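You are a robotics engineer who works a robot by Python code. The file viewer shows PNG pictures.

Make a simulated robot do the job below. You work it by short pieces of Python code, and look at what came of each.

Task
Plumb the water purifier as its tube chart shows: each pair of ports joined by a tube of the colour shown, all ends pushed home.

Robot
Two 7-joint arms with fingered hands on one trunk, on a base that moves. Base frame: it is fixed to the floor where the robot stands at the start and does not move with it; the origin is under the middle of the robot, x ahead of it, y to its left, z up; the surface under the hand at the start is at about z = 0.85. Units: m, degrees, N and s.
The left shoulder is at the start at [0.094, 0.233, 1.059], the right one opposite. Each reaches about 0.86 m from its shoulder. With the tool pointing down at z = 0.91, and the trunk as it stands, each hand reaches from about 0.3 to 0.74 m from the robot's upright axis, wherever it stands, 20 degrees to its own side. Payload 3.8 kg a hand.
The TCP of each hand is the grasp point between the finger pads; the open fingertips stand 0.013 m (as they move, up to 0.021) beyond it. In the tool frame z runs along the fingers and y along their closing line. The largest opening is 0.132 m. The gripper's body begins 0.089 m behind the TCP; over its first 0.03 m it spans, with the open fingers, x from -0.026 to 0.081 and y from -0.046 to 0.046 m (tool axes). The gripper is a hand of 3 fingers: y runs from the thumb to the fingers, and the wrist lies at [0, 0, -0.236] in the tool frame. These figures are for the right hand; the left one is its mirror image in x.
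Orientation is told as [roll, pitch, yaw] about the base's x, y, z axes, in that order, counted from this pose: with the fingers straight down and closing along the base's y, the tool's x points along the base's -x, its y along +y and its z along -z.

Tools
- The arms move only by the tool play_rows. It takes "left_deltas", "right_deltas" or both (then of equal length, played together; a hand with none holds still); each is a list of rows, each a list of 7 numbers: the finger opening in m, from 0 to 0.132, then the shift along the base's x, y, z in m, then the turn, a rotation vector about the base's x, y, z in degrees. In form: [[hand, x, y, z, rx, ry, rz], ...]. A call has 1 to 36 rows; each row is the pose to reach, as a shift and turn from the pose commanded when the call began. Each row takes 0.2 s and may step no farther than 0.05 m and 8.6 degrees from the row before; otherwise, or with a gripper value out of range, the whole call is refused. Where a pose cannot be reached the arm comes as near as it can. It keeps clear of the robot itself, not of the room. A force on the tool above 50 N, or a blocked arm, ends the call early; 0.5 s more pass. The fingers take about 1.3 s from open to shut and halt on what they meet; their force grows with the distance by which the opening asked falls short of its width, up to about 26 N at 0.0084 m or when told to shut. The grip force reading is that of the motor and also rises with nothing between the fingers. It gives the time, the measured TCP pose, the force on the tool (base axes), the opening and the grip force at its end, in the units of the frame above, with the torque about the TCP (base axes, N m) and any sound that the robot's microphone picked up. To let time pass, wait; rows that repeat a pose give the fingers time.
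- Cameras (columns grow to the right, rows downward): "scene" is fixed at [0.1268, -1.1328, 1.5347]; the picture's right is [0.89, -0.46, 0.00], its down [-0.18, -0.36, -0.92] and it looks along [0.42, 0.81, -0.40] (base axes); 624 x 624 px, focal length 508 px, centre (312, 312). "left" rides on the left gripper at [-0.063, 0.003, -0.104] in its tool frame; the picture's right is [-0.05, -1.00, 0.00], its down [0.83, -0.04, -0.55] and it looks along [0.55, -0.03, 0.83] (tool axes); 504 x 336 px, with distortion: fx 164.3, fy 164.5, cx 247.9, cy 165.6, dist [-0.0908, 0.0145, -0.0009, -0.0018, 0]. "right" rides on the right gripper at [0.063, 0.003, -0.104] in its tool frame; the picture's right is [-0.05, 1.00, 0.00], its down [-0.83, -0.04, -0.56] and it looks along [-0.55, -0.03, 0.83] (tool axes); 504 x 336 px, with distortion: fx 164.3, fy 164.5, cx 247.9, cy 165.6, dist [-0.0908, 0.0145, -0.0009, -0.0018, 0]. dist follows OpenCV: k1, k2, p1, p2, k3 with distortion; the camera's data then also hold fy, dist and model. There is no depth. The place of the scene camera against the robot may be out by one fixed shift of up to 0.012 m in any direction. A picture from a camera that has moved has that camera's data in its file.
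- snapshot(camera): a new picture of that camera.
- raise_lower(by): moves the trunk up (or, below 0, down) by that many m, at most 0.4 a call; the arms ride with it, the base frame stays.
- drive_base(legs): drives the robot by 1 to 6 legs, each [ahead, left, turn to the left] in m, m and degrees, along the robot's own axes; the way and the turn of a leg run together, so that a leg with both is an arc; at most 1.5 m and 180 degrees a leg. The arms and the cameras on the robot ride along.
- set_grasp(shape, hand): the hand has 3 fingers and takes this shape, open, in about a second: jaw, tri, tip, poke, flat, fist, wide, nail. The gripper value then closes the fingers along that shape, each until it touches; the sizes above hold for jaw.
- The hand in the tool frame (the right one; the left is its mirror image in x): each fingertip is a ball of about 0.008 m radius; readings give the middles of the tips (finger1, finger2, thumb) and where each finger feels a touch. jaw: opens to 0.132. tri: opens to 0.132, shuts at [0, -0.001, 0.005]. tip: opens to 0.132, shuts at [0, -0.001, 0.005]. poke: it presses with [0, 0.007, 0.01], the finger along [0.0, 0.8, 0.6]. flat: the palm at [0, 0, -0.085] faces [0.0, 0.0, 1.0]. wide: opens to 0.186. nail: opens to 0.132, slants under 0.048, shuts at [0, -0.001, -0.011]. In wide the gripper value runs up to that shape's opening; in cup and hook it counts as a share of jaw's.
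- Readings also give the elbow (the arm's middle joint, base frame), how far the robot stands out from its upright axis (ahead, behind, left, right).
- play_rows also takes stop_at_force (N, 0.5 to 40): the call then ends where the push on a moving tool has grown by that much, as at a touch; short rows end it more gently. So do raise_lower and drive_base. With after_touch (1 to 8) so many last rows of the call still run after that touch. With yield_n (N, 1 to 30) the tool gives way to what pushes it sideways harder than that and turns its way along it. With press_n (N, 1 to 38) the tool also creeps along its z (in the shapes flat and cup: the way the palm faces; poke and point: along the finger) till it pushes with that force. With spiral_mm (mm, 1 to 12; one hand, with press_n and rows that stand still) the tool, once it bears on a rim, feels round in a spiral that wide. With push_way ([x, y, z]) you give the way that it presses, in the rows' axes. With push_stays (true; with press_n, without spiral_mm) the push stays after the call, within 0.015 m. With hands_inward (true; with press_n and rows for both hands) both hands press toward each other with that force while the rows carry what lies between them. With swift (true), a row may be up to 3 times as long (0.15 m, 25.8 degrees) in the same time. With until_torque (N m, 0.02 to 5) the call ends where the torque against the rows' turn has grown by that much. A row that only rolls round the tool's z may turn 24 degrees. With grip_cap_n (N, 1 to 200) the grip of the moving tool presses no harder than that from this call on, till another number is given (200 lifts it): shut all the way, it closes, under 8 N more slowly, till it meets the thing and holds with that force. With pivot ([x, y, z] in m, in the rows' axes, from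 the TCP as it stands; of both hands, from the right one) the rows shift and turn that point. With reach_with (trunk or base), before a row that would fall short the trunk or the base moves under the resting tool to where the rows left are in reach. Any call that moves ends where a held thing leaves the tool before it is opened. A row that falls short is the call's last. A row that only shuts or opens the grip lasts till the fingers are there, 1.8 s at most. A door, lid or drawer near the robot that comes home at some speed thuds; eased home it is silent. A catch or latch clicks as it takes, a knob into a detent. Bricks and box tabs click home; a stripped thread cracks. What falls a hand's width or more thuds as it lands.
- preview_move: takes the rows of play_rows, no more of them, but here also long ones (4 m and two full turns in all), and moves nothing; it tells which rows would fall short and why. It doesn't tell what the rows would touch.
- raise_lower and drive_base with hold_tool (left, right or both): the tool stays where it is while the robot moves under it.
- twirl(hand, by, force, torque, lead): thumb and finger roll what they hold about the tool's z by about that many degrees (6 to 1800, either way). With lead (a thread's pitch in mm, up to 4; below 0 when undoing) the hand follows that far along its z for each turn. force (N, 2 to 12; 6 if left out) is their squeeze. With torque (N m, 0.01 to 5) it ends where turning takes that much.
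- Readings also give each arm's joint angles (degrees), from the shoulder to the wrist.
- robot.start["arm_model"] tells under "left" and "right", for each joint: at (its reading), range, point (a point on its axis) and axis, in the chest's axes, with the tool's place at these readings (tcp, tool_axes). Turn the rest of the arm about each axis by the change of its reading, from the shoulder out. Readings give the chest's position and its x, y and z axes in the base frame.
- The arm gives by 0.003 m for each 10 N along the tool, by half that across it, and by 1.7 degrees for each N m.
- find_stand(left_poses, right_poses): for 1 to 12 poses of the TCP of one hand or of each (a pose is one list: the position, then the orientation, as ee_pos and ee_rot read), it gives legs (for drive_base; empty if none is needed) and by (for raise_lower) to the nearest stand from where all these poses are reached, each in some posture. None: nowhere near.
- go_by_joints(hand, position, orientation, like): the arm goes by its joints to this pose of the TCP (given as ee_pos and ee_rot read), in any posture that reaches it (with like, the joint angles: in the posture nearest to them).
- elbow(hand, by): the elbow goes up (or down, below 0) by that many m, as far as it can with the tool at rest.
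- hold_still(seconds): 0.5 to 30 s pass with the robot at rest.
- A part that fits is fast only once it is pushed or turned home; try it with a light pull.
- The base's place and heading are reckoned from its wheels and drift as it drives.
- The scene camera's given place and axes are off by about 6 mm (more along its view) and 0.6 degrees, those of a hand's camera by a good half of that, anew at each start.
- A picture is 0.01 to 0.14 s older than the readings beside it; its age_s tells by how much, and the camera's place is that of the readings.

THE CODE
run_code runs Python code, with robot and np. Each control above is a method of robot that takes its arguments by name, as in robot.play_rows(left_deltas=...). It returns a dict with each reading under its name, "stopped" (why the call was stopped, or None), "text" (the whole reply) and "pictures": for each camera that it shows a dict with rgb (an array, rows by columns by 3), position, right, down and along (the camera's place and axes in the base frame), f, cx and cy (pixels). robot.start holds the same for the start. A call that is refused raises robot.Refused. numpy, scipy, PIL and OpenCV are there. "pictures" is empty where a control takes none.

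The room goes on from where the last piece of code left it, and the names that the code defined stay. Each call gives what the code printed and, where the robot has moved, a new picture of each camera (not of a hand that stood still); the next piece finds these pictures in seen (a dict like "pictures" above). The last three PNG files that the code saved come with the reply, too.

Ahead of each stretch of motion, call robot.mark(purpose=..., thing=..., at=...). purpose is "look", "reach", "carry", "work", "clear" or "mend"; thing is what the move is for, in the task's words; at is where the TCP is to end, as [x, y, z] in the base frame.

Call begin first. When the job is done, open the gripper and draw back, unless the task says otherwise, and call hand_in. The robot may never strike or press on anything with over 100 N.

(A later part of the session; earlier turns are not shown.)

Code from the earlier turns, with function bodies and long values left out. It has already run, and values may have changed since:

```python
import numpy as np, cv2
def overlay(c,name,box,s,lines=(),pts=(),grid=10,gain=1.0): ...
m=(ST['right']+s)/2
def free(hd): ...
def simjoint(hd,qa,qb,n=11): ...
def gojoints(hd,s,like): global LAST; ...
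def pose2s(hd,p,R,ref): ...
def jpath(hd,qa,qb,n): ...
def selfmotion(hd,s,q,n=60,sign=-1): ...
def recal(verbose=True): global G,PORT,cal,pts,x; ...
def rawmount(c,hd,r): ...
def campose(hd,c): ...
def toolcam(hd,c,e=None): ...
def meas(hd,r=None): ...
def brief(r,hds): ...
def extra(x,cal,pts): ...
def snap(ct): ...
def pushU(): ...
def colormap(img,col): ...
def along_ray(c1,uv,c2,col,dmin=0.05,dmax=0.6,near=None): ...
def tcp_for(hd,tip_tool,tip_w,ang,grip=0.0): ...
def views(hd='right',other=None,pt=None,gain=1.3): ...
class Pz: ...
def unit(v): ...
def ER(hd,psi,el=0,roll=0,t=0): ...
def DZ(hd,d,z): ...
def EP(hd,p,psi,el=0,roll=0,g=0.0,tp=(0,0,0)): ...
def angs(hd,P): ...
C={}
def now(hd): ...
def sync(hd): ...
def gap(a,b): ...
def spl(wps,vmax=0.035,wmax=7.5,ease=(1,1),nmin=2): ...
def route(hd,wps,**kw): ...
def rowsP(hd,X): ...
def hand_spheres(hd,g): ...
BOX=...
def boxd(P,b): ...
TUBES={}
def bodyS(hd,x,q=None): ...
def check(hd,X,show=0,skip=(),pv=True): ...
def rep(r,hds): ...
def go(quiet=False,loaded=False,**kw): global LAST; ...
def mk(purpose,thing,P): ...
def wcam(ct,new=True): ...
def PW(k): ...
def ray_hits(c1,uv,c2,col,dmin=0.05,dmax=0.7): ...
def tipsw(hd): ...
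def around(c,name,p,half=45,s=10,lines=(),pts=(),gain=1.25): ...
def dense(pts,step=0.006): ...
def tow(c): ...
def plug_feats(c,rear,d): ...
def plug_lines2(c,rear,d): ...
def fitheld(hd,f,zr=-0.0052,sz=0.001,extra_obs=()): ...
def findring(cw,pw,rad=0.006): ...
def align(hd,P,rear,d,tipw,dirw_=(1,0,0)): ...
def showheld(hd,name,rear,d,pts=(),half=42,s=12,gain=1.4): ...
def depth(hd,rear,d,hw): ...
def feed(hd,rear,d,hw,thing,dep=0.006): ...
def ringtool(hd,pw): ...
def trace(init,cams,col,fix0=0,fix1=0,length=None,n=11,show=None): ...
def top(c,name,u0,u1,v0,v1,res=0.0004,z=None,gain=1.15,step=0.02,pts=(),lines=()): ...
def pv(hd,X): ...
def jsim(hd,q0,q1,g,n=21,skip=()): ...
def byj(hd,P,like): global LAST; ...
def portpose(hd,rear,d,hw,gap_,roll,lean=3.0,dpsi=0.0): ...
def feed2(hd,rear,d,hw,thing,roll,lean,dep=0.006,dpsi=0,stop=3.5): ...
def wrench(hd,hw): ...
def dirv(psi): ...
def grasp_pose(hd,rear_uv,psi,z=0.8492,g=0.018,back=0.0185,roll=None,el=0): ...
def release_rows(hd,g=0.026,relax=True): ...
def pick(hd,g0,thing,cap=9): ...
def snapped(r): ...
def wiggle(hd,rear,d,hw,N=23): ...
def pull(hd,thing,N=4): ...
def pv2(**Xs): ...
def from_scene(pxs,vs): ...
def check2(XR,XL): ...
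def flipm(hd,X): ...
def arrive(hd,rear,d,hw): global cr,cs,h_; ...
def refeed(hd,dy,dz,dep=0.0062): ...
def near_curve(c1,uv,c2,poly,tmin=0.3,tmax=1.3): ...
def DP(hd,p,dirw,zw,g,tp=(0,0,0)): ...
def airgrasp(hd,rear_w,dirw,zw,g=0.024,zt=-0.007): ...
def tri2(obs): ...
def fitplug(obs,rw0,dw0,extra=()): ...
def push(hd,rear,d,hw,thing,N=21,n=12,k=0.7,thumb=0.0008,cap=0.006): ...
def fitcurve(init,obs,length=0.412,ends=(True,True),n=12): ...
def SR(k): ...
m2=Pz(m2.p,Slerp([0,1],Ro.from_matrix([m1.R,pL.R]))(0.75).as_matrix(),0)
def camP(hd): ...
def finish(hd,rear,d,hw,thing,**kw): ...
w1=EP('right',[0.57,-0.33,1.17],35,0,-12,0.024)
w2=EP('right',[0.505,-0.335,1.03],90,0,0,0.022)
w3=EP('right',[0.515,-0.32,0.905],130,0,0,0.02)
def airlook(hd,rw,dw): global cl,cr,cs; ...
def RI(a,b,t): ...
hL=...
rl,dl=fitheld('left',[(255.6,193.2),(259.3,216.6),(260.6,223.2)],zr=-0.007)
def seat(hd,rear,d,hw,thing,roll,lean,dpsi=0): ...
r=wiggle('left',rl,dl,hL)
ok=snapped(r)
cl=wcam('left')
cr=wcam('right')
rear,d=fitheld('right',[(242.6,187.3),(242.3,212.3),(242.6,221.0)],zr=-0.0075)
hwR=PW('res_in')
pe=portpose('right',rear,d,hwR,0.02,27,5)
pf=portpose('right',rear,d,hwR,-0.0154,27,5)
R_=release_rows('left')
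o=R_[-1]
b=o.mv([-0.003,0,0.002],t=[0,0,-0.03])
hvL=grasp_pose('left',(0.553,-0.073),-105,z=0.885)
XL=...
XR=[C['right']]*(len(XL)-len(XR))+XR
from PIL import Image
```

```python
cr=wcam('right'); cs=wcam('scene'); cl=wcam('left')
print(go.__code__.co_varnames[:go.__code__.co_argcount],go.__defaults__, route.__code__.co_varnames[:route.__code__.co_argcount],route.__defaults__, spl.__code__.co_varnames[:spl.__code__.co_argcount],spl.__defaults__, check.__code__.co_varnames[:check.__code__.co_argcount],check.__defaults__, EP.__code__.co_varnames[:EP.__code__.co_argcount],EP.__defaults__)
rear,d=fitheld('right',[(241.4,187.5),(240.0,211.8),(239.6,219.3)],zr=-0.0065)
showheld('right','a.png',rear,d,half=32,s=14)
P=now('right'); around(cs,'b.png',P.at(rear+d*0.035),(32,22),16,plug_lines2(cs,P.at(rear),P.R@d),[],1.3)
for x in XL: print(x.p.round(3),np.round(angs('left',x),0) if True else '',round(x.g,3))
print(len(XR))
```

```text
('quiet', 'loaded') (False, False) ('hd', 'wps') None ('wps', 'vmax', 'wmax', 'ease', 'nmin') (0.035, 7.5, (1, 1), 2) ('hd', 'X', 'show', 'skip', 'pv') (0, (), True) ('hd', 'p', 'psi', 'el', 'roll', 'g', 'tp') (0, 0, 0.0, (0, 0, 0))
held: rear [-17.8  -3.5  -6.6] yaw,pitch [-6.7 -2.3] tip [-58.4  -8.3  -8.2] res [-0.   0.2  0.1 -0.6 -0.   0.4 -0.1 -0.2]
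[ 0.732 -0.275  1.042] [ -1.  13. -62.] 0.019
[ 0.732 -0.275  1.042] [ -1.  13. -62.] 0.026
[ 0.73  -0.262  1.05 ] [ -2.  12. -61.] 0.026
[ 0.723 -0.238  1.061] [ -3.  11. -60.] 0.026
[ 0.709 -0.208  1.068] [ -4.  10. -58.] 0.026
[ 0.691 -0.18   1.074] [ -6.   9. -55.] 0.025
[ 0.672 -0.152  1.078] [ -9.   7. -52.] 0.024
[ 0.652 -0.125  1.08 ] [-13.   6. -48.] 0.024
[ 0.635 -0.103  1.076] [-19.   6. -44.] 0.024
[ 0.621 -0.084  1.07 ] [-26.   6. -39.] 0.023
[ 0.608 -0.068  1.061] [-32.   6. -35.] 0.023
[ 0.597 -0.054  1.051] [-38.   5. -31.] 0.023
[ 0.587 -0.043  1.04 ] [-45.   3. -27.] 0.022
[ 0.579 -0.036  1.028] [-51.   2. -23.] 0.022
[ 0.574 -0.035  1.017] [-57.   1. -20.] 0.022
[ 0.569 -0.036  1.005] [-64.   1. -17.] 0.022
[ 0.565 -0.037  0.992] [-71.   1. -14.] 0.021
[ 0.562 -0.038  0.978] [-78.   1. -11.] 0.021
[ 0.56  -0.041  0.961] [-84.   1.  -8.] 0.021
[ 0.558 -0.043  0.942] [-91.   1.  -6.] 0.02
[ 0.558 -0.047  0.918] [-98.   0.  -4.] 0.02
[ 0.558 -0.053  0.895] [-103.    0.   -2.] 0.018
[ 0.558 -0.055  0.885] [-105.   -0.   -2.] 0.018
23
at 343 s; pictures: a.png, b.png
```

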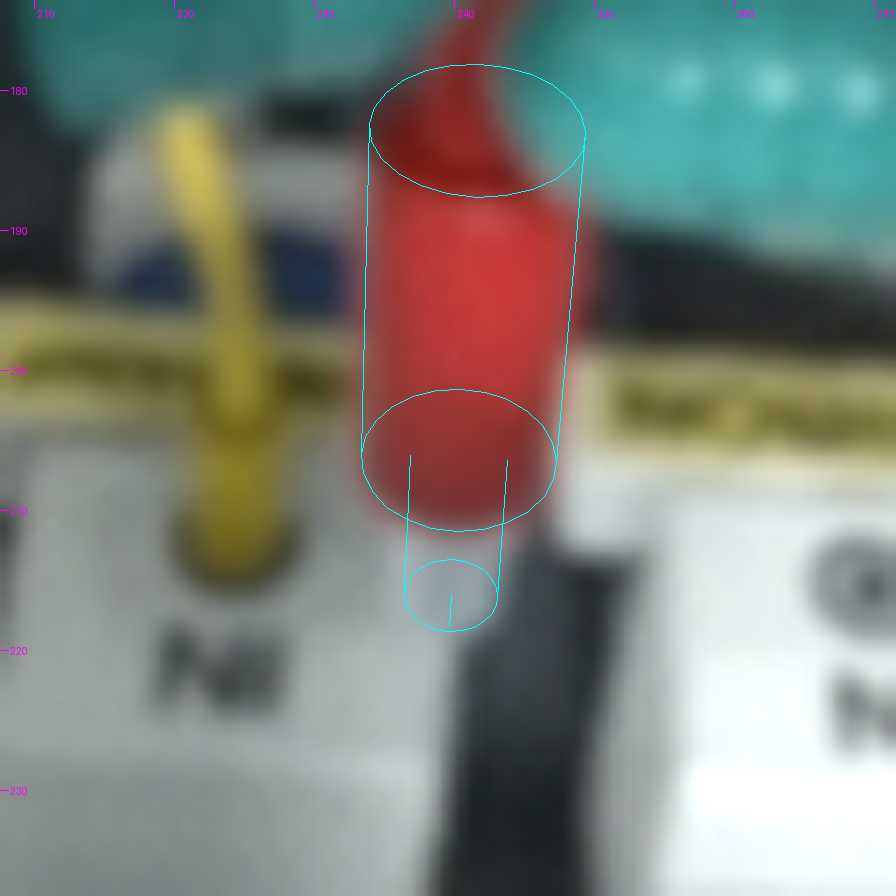

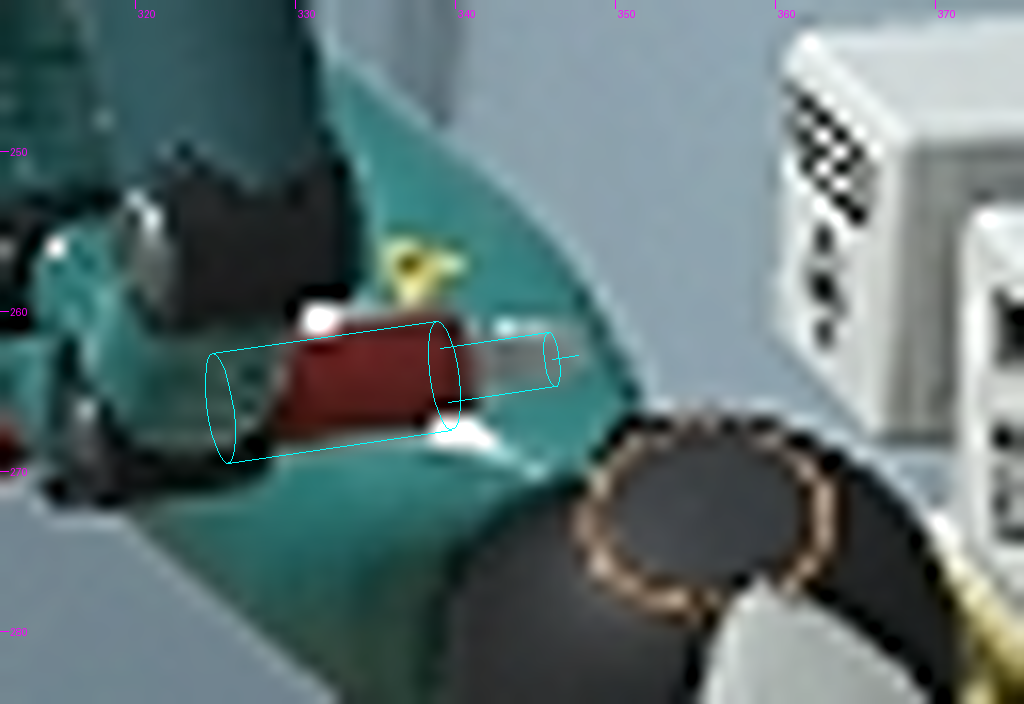

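```python
hwR=PW('res_in')
pe=portpose('right',rear,d,hwR,0.02,28,5); pf=portpose('right',rear,d,hwR,-0.0154,28,5)
print(pe.p.round(4),np.round(angs('right',pe),1))
R_=release_rows('left'); a=R_[-1]
w1=a.tool([0,0,-0.035]); w1=w1.mv([-0.002,0,0])
w2=EP('left',[0.665,-0.14,1.08],-10,7,-51,0.024)
w3=EP('left',[0.595,-0.035,1.055],-38,4,-33,0.022)
wL=EP('left',[0.552,0.005,0.965],-88,0,-12,0.02)
XL=R_+spl([a,w1,w2,w3,wL],vmax=0.035)
b=C['right']; b.g=0
m=RI(b,pe,0.6); m=Pz([0.635,-0.145,1.205],m.R,0); m2=pe.mv([-0.022,-0.002,0.004])
XR0=spl([b,m,m2,pe],vmax=0.025)
print(len(XL),len(XR0))
XR=[b]*11+XR0
check('left',XL,pv=False); check('right',XR+[pf],pv=False); check2(XR,XL); print(pv2(right=XR,left=XL))
```

```text
[ 0.7003 -0.0748  1.1377] [ 3.6  7.5 27.5]
Traceback (most recent call last):
  File "code168", line 5, in <module>
    w1=a.tool([0,0,-0.035]); w1=w1.mv([-0.002,0,0])
                                ^^^^^
AttributeError: 'numpy.ndarray' object has no attribute 'mv'. Did you mean: 'mT'?
at 343 s; pictures: none, as the robot has not moved
```

```python
print(a.tool([0,0,-0.035]))
w1=a.mv(-a.R[:,2]*0.035+[-0.002,0,0]); print(w1.p)
w2=EP('left',[0.665,-0.14,1.08],-10,7,-51,0.024)
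w3=EP('left',[0.595,-0.035,1.055],-38,4,-33,0.022)
wL=EP('left',[0.552,0.005,0.965],-88,0,-12,0.02)
XL=R_+spl([a,w1,w2,w3,wL],vmax=0.035)
b=C['right']; b.g=0
m=RI(b,pe,0.6); m=Pz([0.635,-0.145,1.205],m.R,0); m2=pe.mv([-0.022,-0.002,0.004])
XR0=spl([b,m,m2,pe],vmax=0.025)
print(len(XL),len(XR0))
XR=[b]*11+XR0
check('left',XL,pv=False); check('right',XR+[pf],pv=False); check2(XR,XL); print(pv2(right=XR,left=XL))
```

```text
[-0.9544 -0.9069  0.194 ]
[ 0.7273 -0.2437  1.058 ]
Traceback (most recent call last):
  File "code169", line 8, in <module>
    m=RI(b,pe,0.6); m=Pz([0.635,-0.145,1.205],m.R,0); m2=pe.mv([-0.022,-0.002,0.004])
                                              ^^^
AttributeError: 'numpy.ndarray' object has no attribute 'R'
at 343 s; pictures: none, as the robot has not moved
```

```python
m=Pz([0.635,-0.145,1.205],RI(b,pe,0.6),0); m2=pe.mv([-0.022,-0.002,0.004])
XR0=spl([b,m,m2,pe],vmax=0.025)
print(len(XL),len(XR0))
XR=[b]*11+XR0
check('left',XL,pv=False); check('right',XR+[pf],pv=False); check2(XR,XL); print(pv2(right=XR,left=XL))
```

```text
20 12
left rows 20 margin 29 ikerr 0.0 q end [106, 63, -91, 115, -68, 79, 71] {'unit': (0.01, 0, 39), 'tin': (0.026, 3, 36), 'Y1': (0.02, 2, 6)}
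right rows 24 margin 12 ikerr 0.0 q end [109, 34, -64, 67, 107, -79, -37] {'unit': (0.023, 23, 9), 'uv': (0.025, 23, 28), 'tin': (0.029, 23, 13), 'tank': (0.013, 23, 34), 'other': (-0.043, 22, 9)}
arm gap min 0.03 at 20
every row is in reach
left fingertips at the last pose, as now bent (base frame): [[0.529, -0.13, 0.975], [0.524, -0.154, 0.974], [0.543, -0.146, 0.972]]
right fingertips at the last pose, as now bent (base frame): [[0.641, -0.258, 1.145], [0.664, -0.264, 1.15], [0.65, -0.275, 1.141]]
at 343 s; pictures: scene
```

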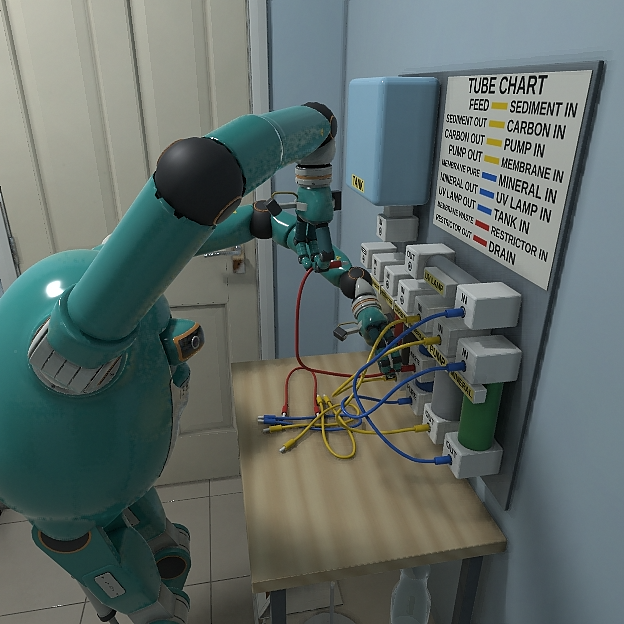

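```python
w3=EP('left',[0.595,-0.035,1.055],-38,4,-28,0.022)
wL=EP('left',[0.548,0.005,0.96],-90,0,-1,0.02)
XL=R_+spl([a,w1,w2,w3,wL],vmax=0.035)
XR=[b]*11+XR0
check2(XR,XL)
mk('clear','red tube at MEMBRANE WASTE',wL)
n=11
r=go(left=XL[:n],loaded=True) if False else None
mk('carry','red tube to RESTRICTOR IN',pe)
r=go(left=XL+[XL[-1]]*(len(XR)-len(XL)),right=XR,loaded=True); C['right'].g=0
h_=arrive('right',rear,d,hwR)
```

```text
arm gap min 0.06 at 19
left t 349.7 p [0.5429 0.006  0.9601] ang [-89.5  -0.5  -0.9] err [-5.1  1.   0.1] F [0.7 0.1 0.4] Fm  w 0.021 gf 0.1 q [133, 60, -124, 126, -70, 53, 74]
right t 349.7 p [ 0.7    -0.0757  1.1364] ang [ 3.5  7.6 27.9] err [-0.2 -1.  -1.3] F [ 0.3  0.4 -1. ] Fm  w 0.0001 gf 9.1 q [129, 41, -100, 78, 137, -57, -43]
   tips [[0.0115, 0.0063, -0.0096], [-0.0121, 0.0063, -0.0111], [-0.0003, -0.0101, -0.011]] touch None
ring [ 0.  -0.6 -0.6] 0.4
at 350 s; pictures: scene, right, left, a.png, b.png
```

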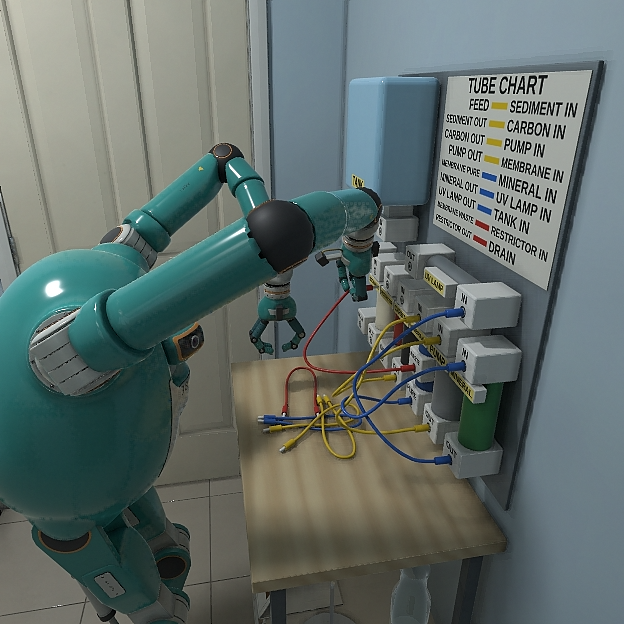

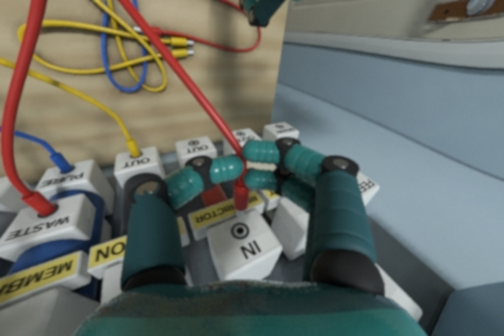

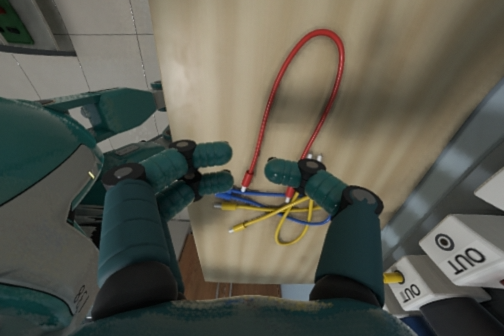

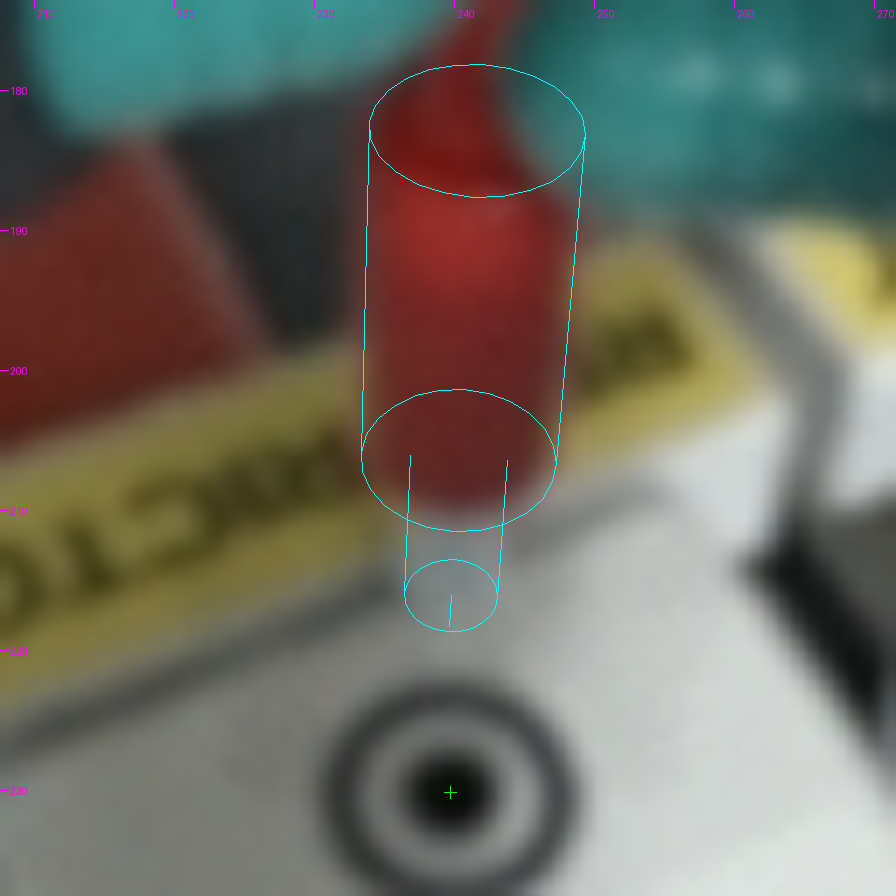

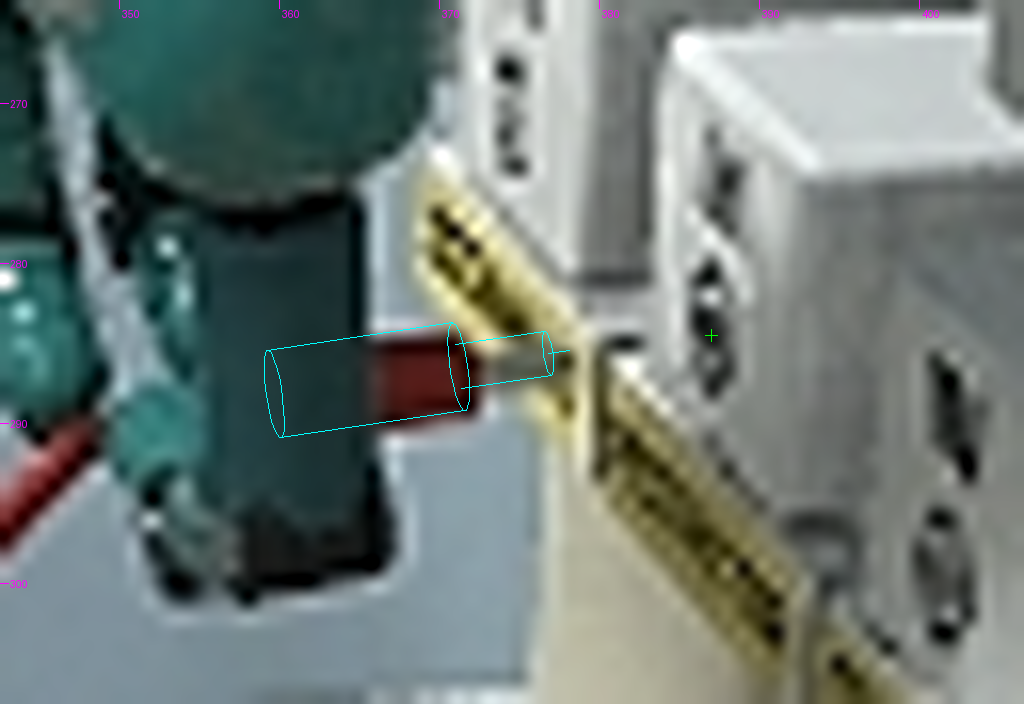

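```python
cr=wcam('right'); cs=wcam('scene')
overlay(cr,'a.png',(218,170,264,240),13,gain=1.5)
rear,d=fitheld('right',[(241.2,186.8),(240.0,210.3),(239.7,218.3)],zr=-0.0065,extra_obs=[(cs,0.0409,(378.2,286.2),0.6)])
pf=portpose('right',rear,d,h_,-0.0154,28,5); print(pf.p,angs('right',pf))
check('right',spl([C['right'],pf],vmax=0.01),pv=False)
overlay(cs,'c.png',(300,150,440,310),7,gain=1.2)
overlay(cs,'b.png',(355,272,395,302),24,gain=1.3)
```

```text
held: rear [-17.4  -3.7  -6. ] yaw,pitch [-6.4 -1.3] tip [-58.1  -8.3  -7. ] res [-0.   0.2 -0.   0.2 -0.2 -0.3  0.5 -0.1 -0.5 -0.6]
[ 0.7359 -0.0757  1.1384] [ 3.3706  7.4169 27.5002]
right rows 6 margin 35 ikerr 0.0 q end [112, 35, -70, 67, 112, -76, -38] {'unit': (0.023, 5, 9), 'uv': (0.024, 5, 28), 'tin': (0.029, 5, 13), 'tank': (0.014, 5, 34)}
at 350 s; pictures: a.png, c.png, b.png
```

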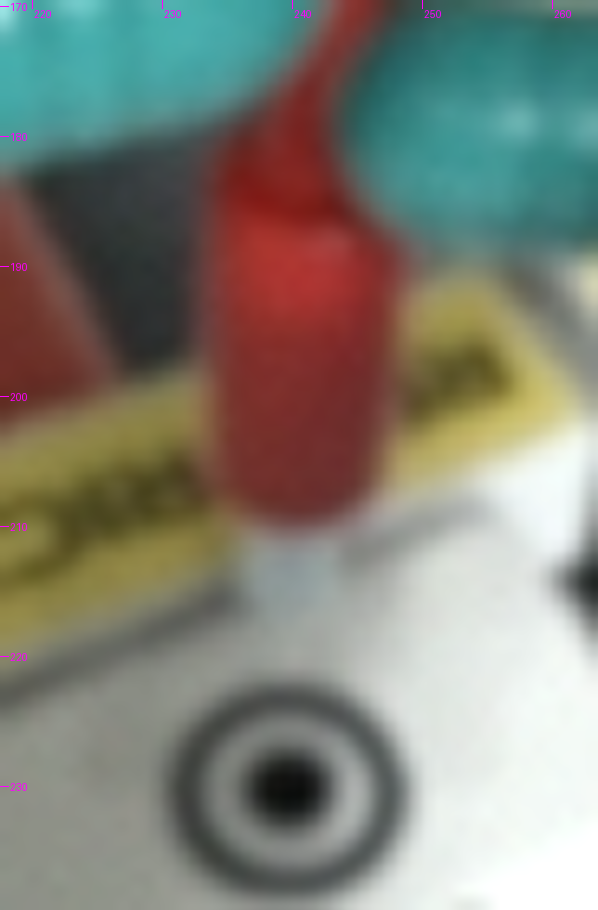

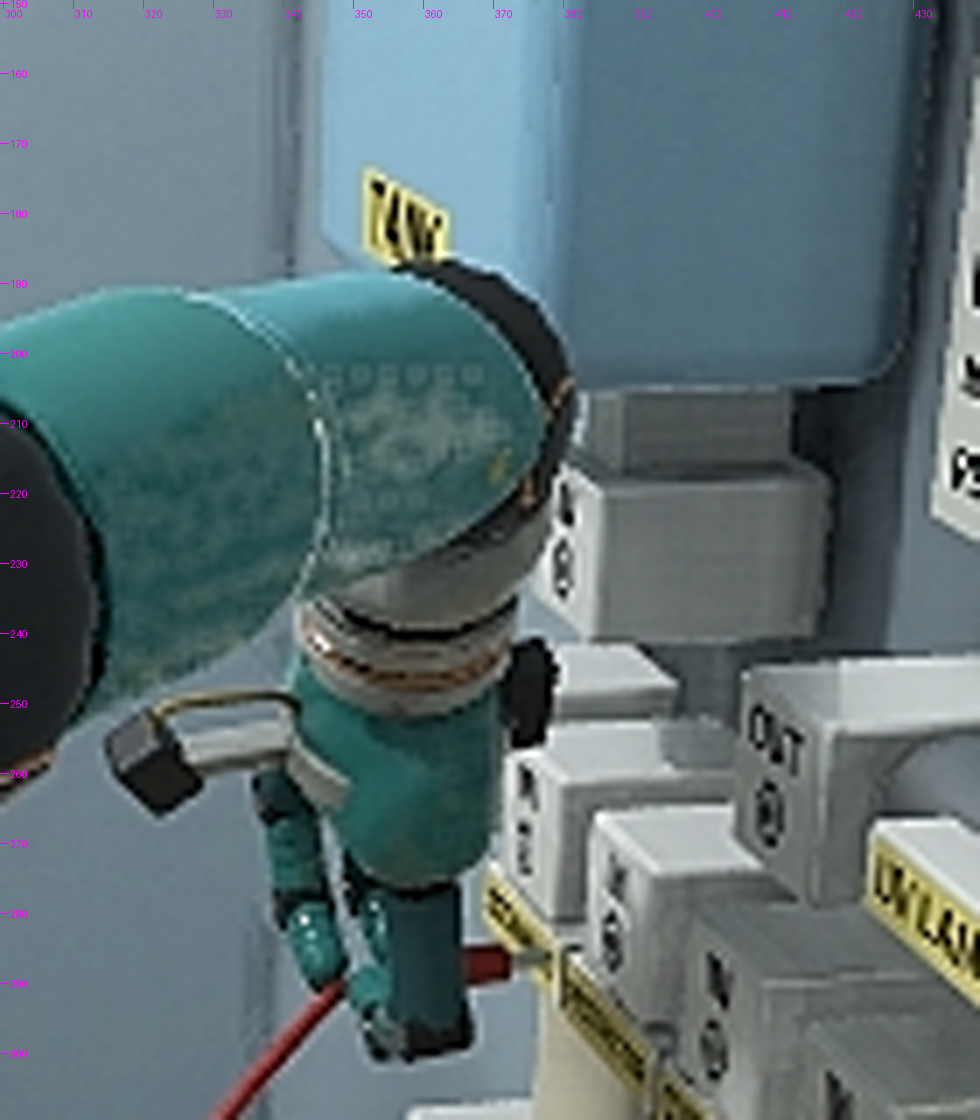

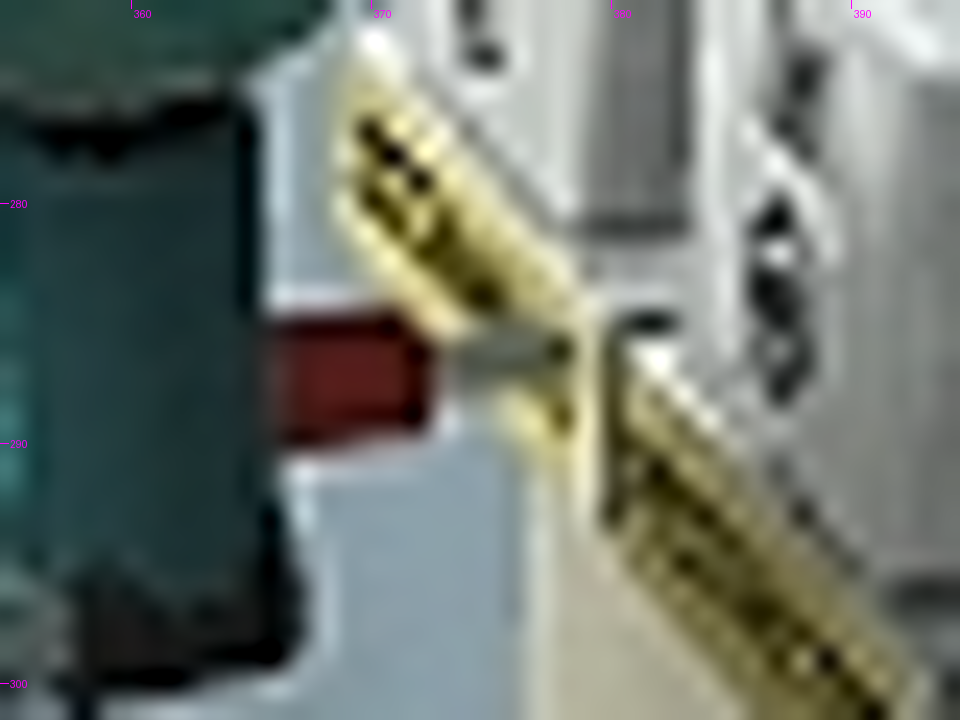

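```python
rear,d=fitheld('right',[(241.0,186.6),(240.0,210.3),(239.7,218.0)],zr=-0.0065,extra_obs=[(cs,0.0409,(378.0,286.4),0.6)])
ok=seat('right',rear,d,h_,'red tube at RESTRICTOR IN',28,5)
```

```text
held: rear [-17.2  -3.8  -6.1] yaw,pitch [-6.2 -1.1] tip [-57.9  -8.3  -6.9] res [ 0.   0.3 -0.1 -0.2 -0.2 -0.1  0.4 -0.1 -0.3 -0.9]
tip-hole [-20.7   0.2  -2. ]
right t 352.2 p [ 0.7241 -0.0747  1.1369] ang [ 3.2  7.4 27.5] err [-2.6  0.8 -1.8] F [-3.  -0.5  0.6] Fm  w 0.0001 gf 9.0 q [127, 38, -99, 70, 137, -61, -46]
   tips [[0.0115, 0.0063, -0.0096], [-0.0121, 0.0063, -0.0111], [-0.0003, -0.0101, -0.011]] touch [None, [-0.0181, 0.0018, -0.01], None]
  >> stopped in row 7 (right hand): the force on the tool changed by as much as was asked; the commanded pose now lies on the row's line, as far along as the tool got
depth [ 3.4  0.9 -1.6]
side shift [ 0.  -2.1  2.4]
right t 354.8 p [ 0.7316 -0.0752  1.1416] ang [ 3.7  7.1 27.2] err [7.4 1.7 2.4] F [-20.1  -0.    0.5] Fm [-19.4  -0.6   0.5] w 0.0001 gf 9.4 q [126, 36, -98, 66, 138, -64, -48]
   tips [[0.0115, 0.0063, -0.0096], [-0.0121, 0.0063, -0.0111], [-0.0003, -0.0101, -0.011]] touch [None, [-0.0161, 0.0009, -0.0056], None]
depth [11.   0.9  2.9]
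F [-19.4  -0.6   0.5] M at hole [0.016 0.021 0.119]
SNAP False
at 355 s; pictures: scene, right, a.png, b.png
```

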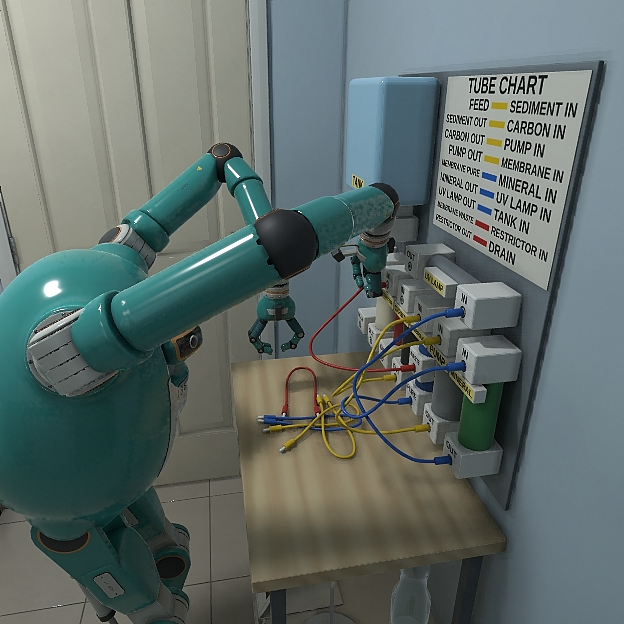

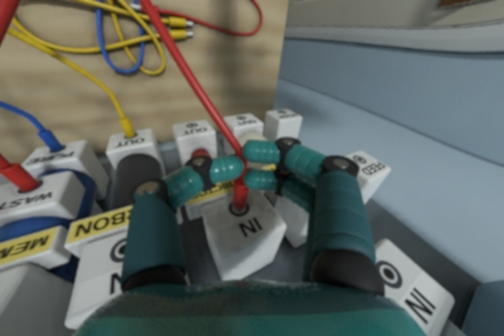

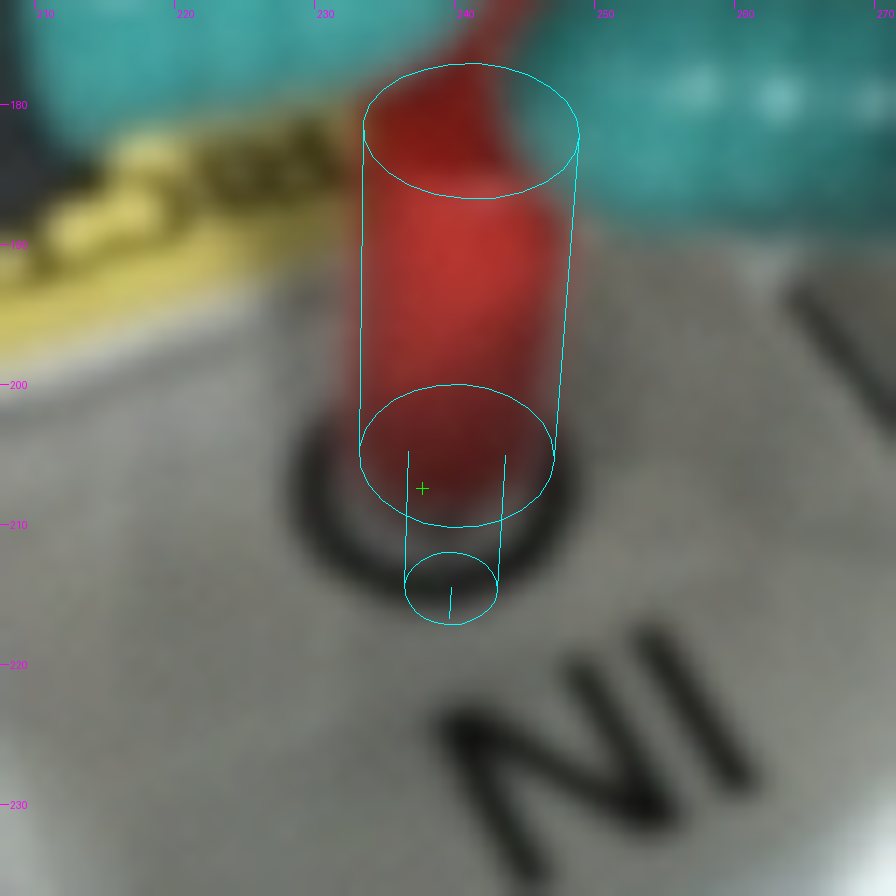

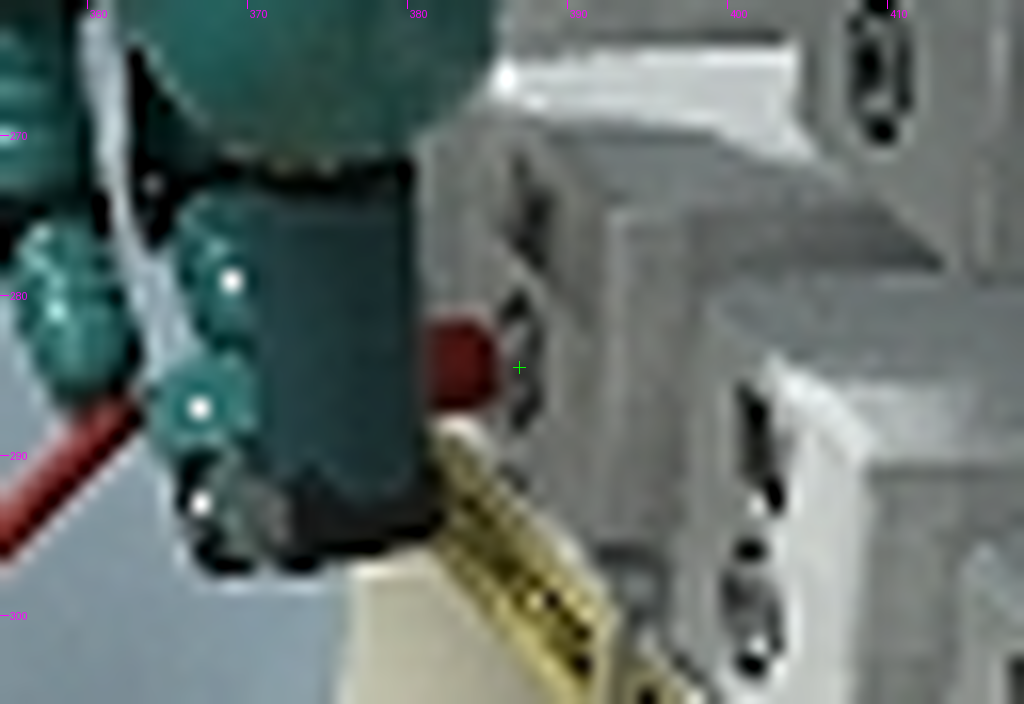

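```python
r=wiggle('right',rear,d,h_); ok=snapped(r); print(ok)
if ok: pull('right','red tube at RESTRICTOR IN')
c=wcam('right'); showheld('right','a.png',rear,d,[h_],half=32,s=14,gain=1.4); cs=wcam('scene'); around(cs,'b.png',h_,(32,22),16,(),[h_],1.3)
```

```text
right t 356.8 p [ 0.7358 -0.0769  1.1413] ang [ 3.6  7.  27.3] err [ 4.2 -0.8 -0.3] F [-23.4  -2.2   0.4] Fm  w 0.0001 gf 8.7 q [126, 36, -97, 64, 138, -65, -49]
   tips [[0.0115, 0.0063, -0.0096], [-0.0121, 0.0063, -0.0111], [-0.0003, -0.0101, -0.011]] touch [None, [-0.0159, -0.0001, -0.0058], None]
  >> heard: snap
depth [15.2 -0.8  2.4]
F [-23.4  -2.2   0.4] M at hole [ 0.022 -0.018  0.191]
True
right t 357.9 p [ 0.7314 -0.0792  1.1409] ang [ 2.9  7.4 27.5] err [ 0.8 -2.4 -0.4] F [6.5 0.3 1.1] Fm [3.6 0.7 0.8] w 0.0001 gf 9.5 q [126, 38, -97, 68, 136, -63, -46]
   tips [[0.0115, 0.0063, -0.0096], [-0.0121, 0.0063, -0.0111], [-0.0003, -0.0101, -0.011]] touch None
pull moved mm -4.3
at 358 s; pictures: scene, right, left, a.png, b.png
```

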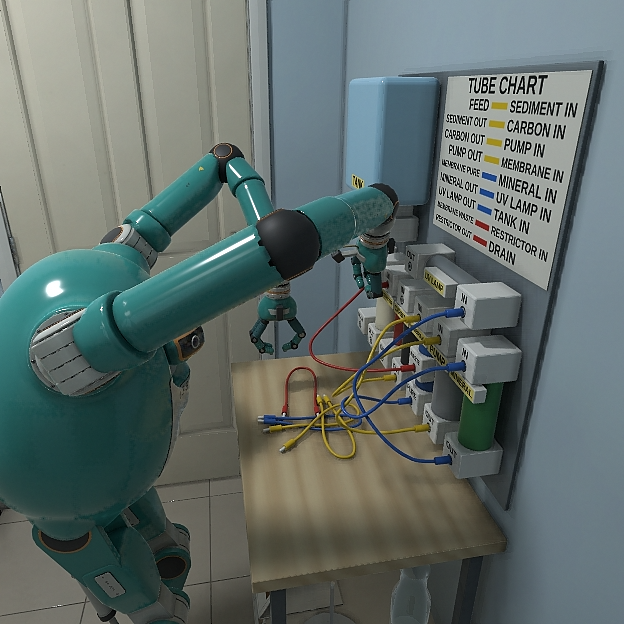

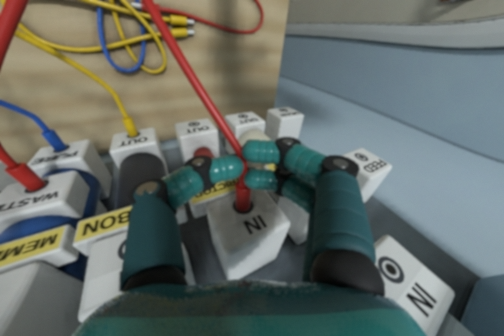

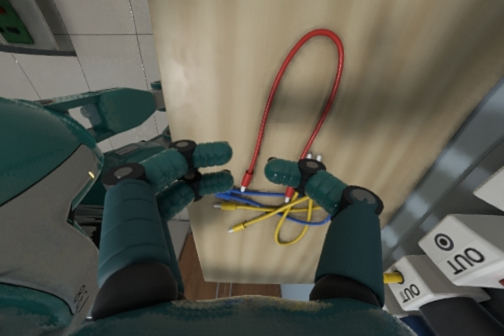

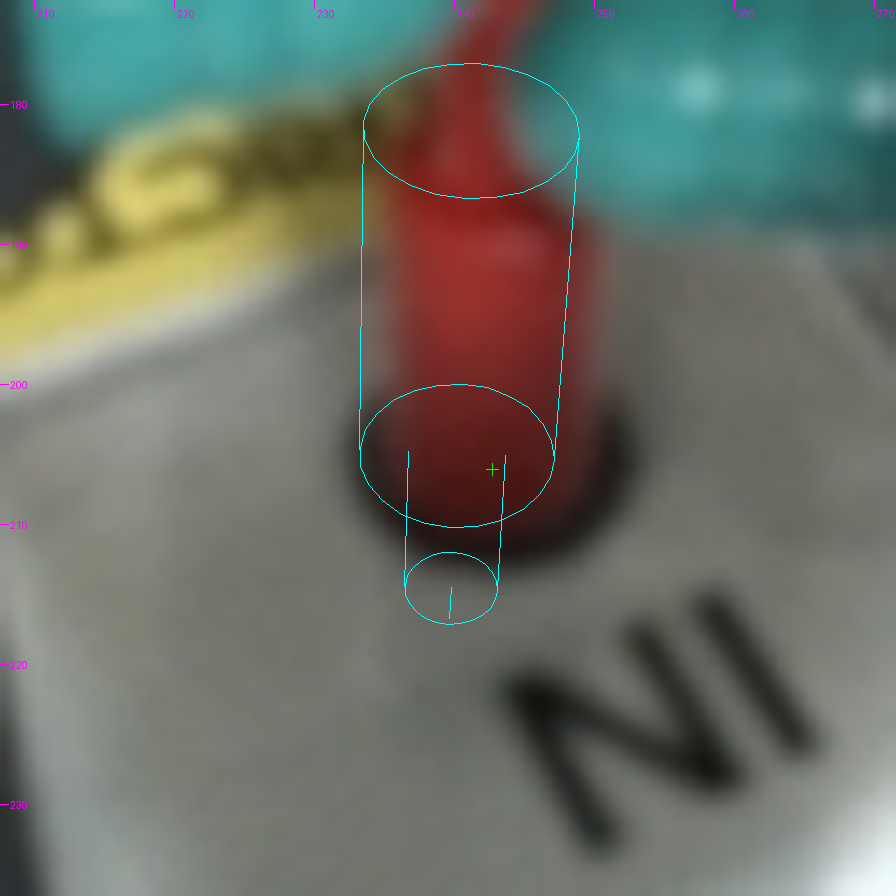

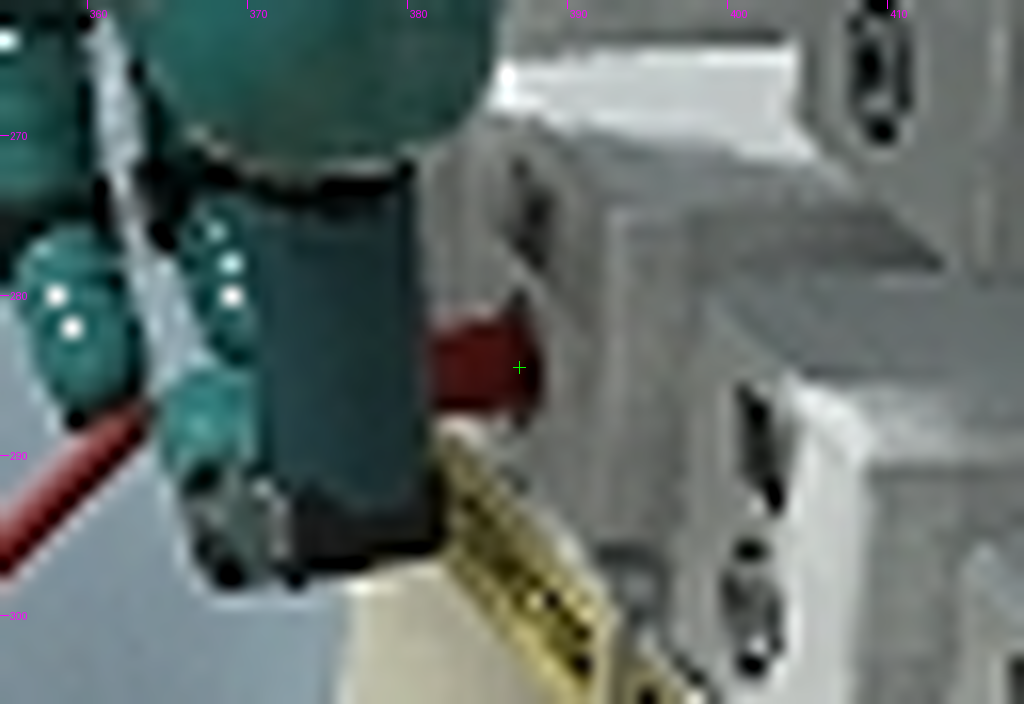

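```python
cs=wcam('scene'); cr=wcam('right'); cl=wcam('left')
overlay(cs,'a.png',(240,270,440,470),5.5,gain=1.2)
overlay(cr,'b.png',(0,0,280,220),4,gain=1.2,grid=20)
top(cl,'c.png',0.46,0.72,-0.32,0.14,0.0004)
```

```text
at 358 s; pictures: a.png, b.png, c.png
```

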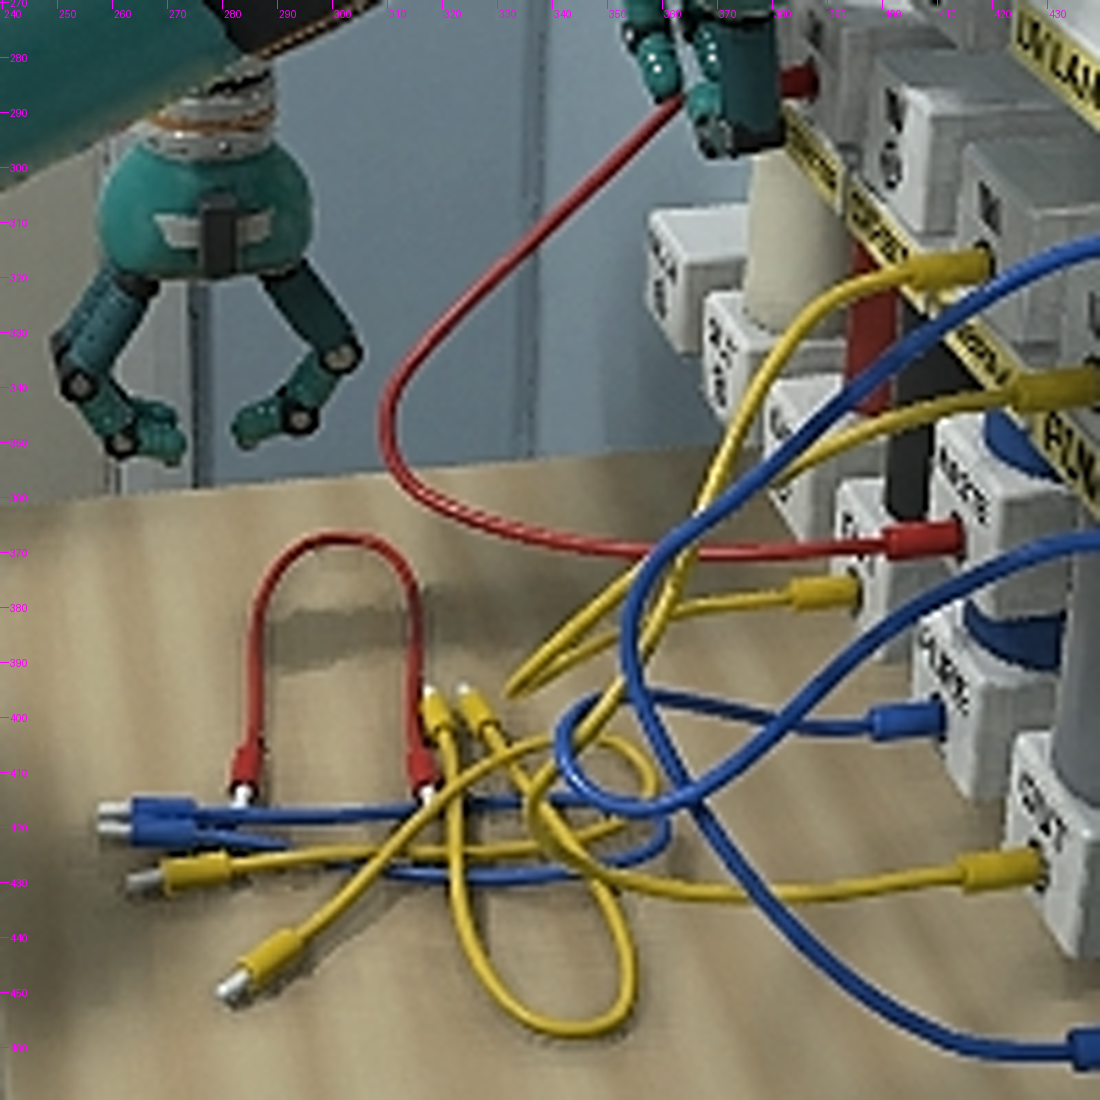

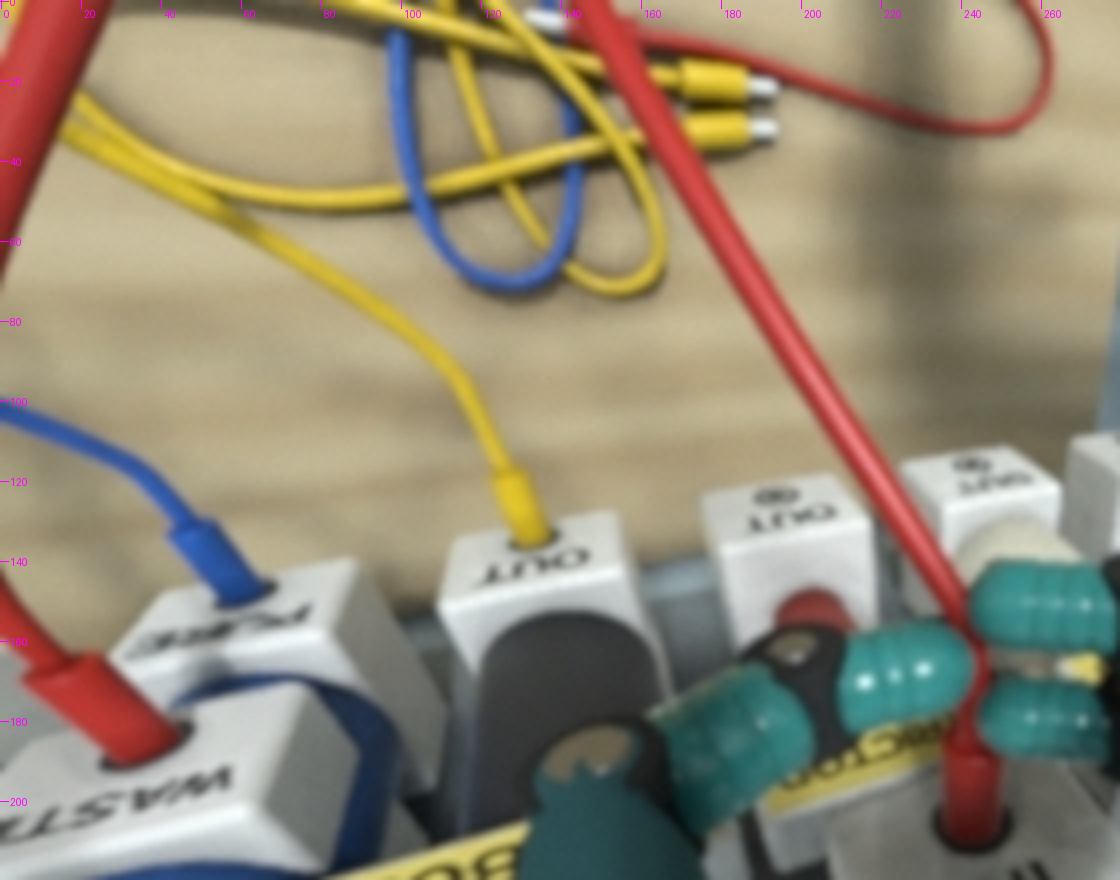

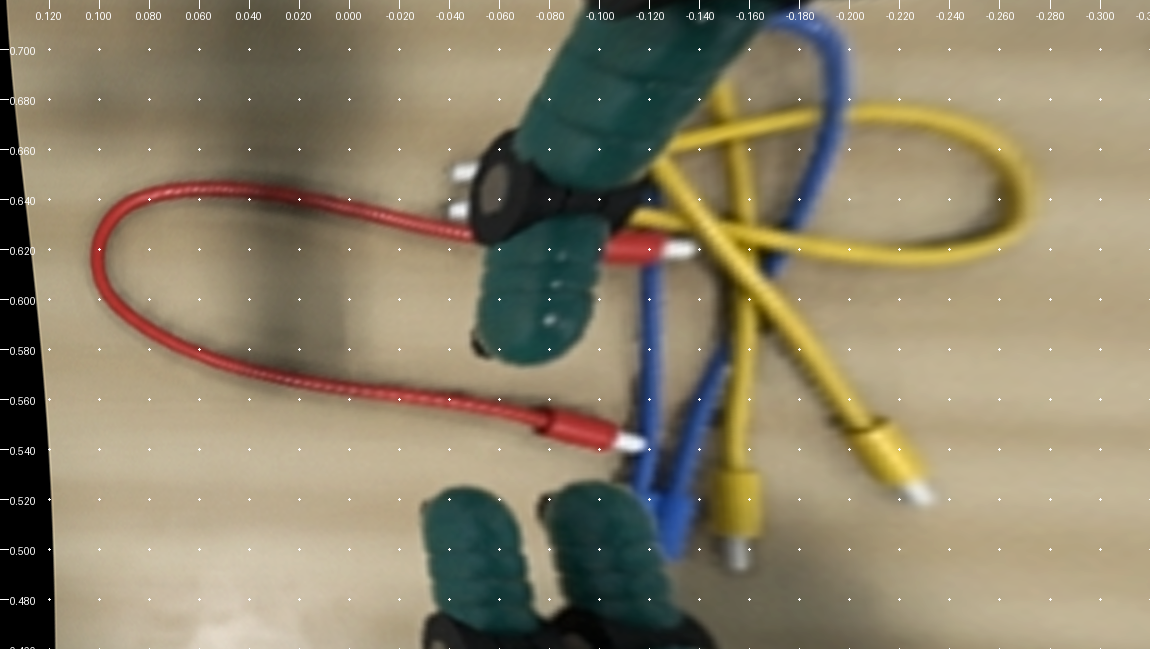

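```python
sa=np.array([(680,103),(600,185),(520,262),(440,338),(398,385),(385,430),(398,475),(450,512),(540,540),(640,551),(760,552),(880,547)])/5.5+[240,270]-0.5
ra=np.array([(968,625),(900,510),(820,370),(740,235),(660,100),(600,5),(75,10),(30,130),(0,230),(5,595),(50,655)])/4-0.5
init=np.array([SR('res_in'),[0.70,-0.09,1.14],[0.63,-0.13,1.09],[0.59,-0.2,1.05],[0.63,-0.25,1.04],[0.70,-0.26,1.05],SR('waste') if 'waste' in str(globals().get('PORTS','')) else [0.753,-0.263,1.057]])
try: print(SR('waste'))
except Exception as e: print(e)
TUBES['R1']=fitcurve(init,[(cs,sa,0.7),(cr,ra[[0,1,2,3,4,5,9,10]],2.0)])
for k,T in TUBES.items(): i=np.argmin(T[:,0]); print(k,T[i].round(3),'zmin',T[:,2].min().round(3))
top(cl,'c.png',0.51,0.60,-0.14,-0.02,0.00012,step=0.01,pts=[(0.552,-0.076)])
```

```text
[ 0.7529 -0.2633  1.0436]
cost 17.0 [[0.752, -0.082, 1.149], [0.716, -0.087, 1.138], [0.686, -0.1, 1.115], [0.656, -0.111, 1.094], [0.626, -0.127, 1.076], [0.598, -0.148, 1.058], [0.597, -0.18, 1.038], [0.625, -0.206, 1.032], [0.657, -0.228, 1.03], [0.688, -0.248, 1.042], [0.725, -0.259, 1.036], [0.754, -0.263, 1.057]]
B1 [ 0.63  -0.358  1.075] zmin 0.968
Y1 [ 0.605 -0.338  1.01 ] zmin 0.957
B3 [ 0.61  -0.36   1.037] zmin 0.968
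Y2 [ 0.615 -0.282  1.016] zmin 0.966
R1 [ 0.593 -0.163  1.047] zmin 1.029
at 358 s; pictures: c.png
```

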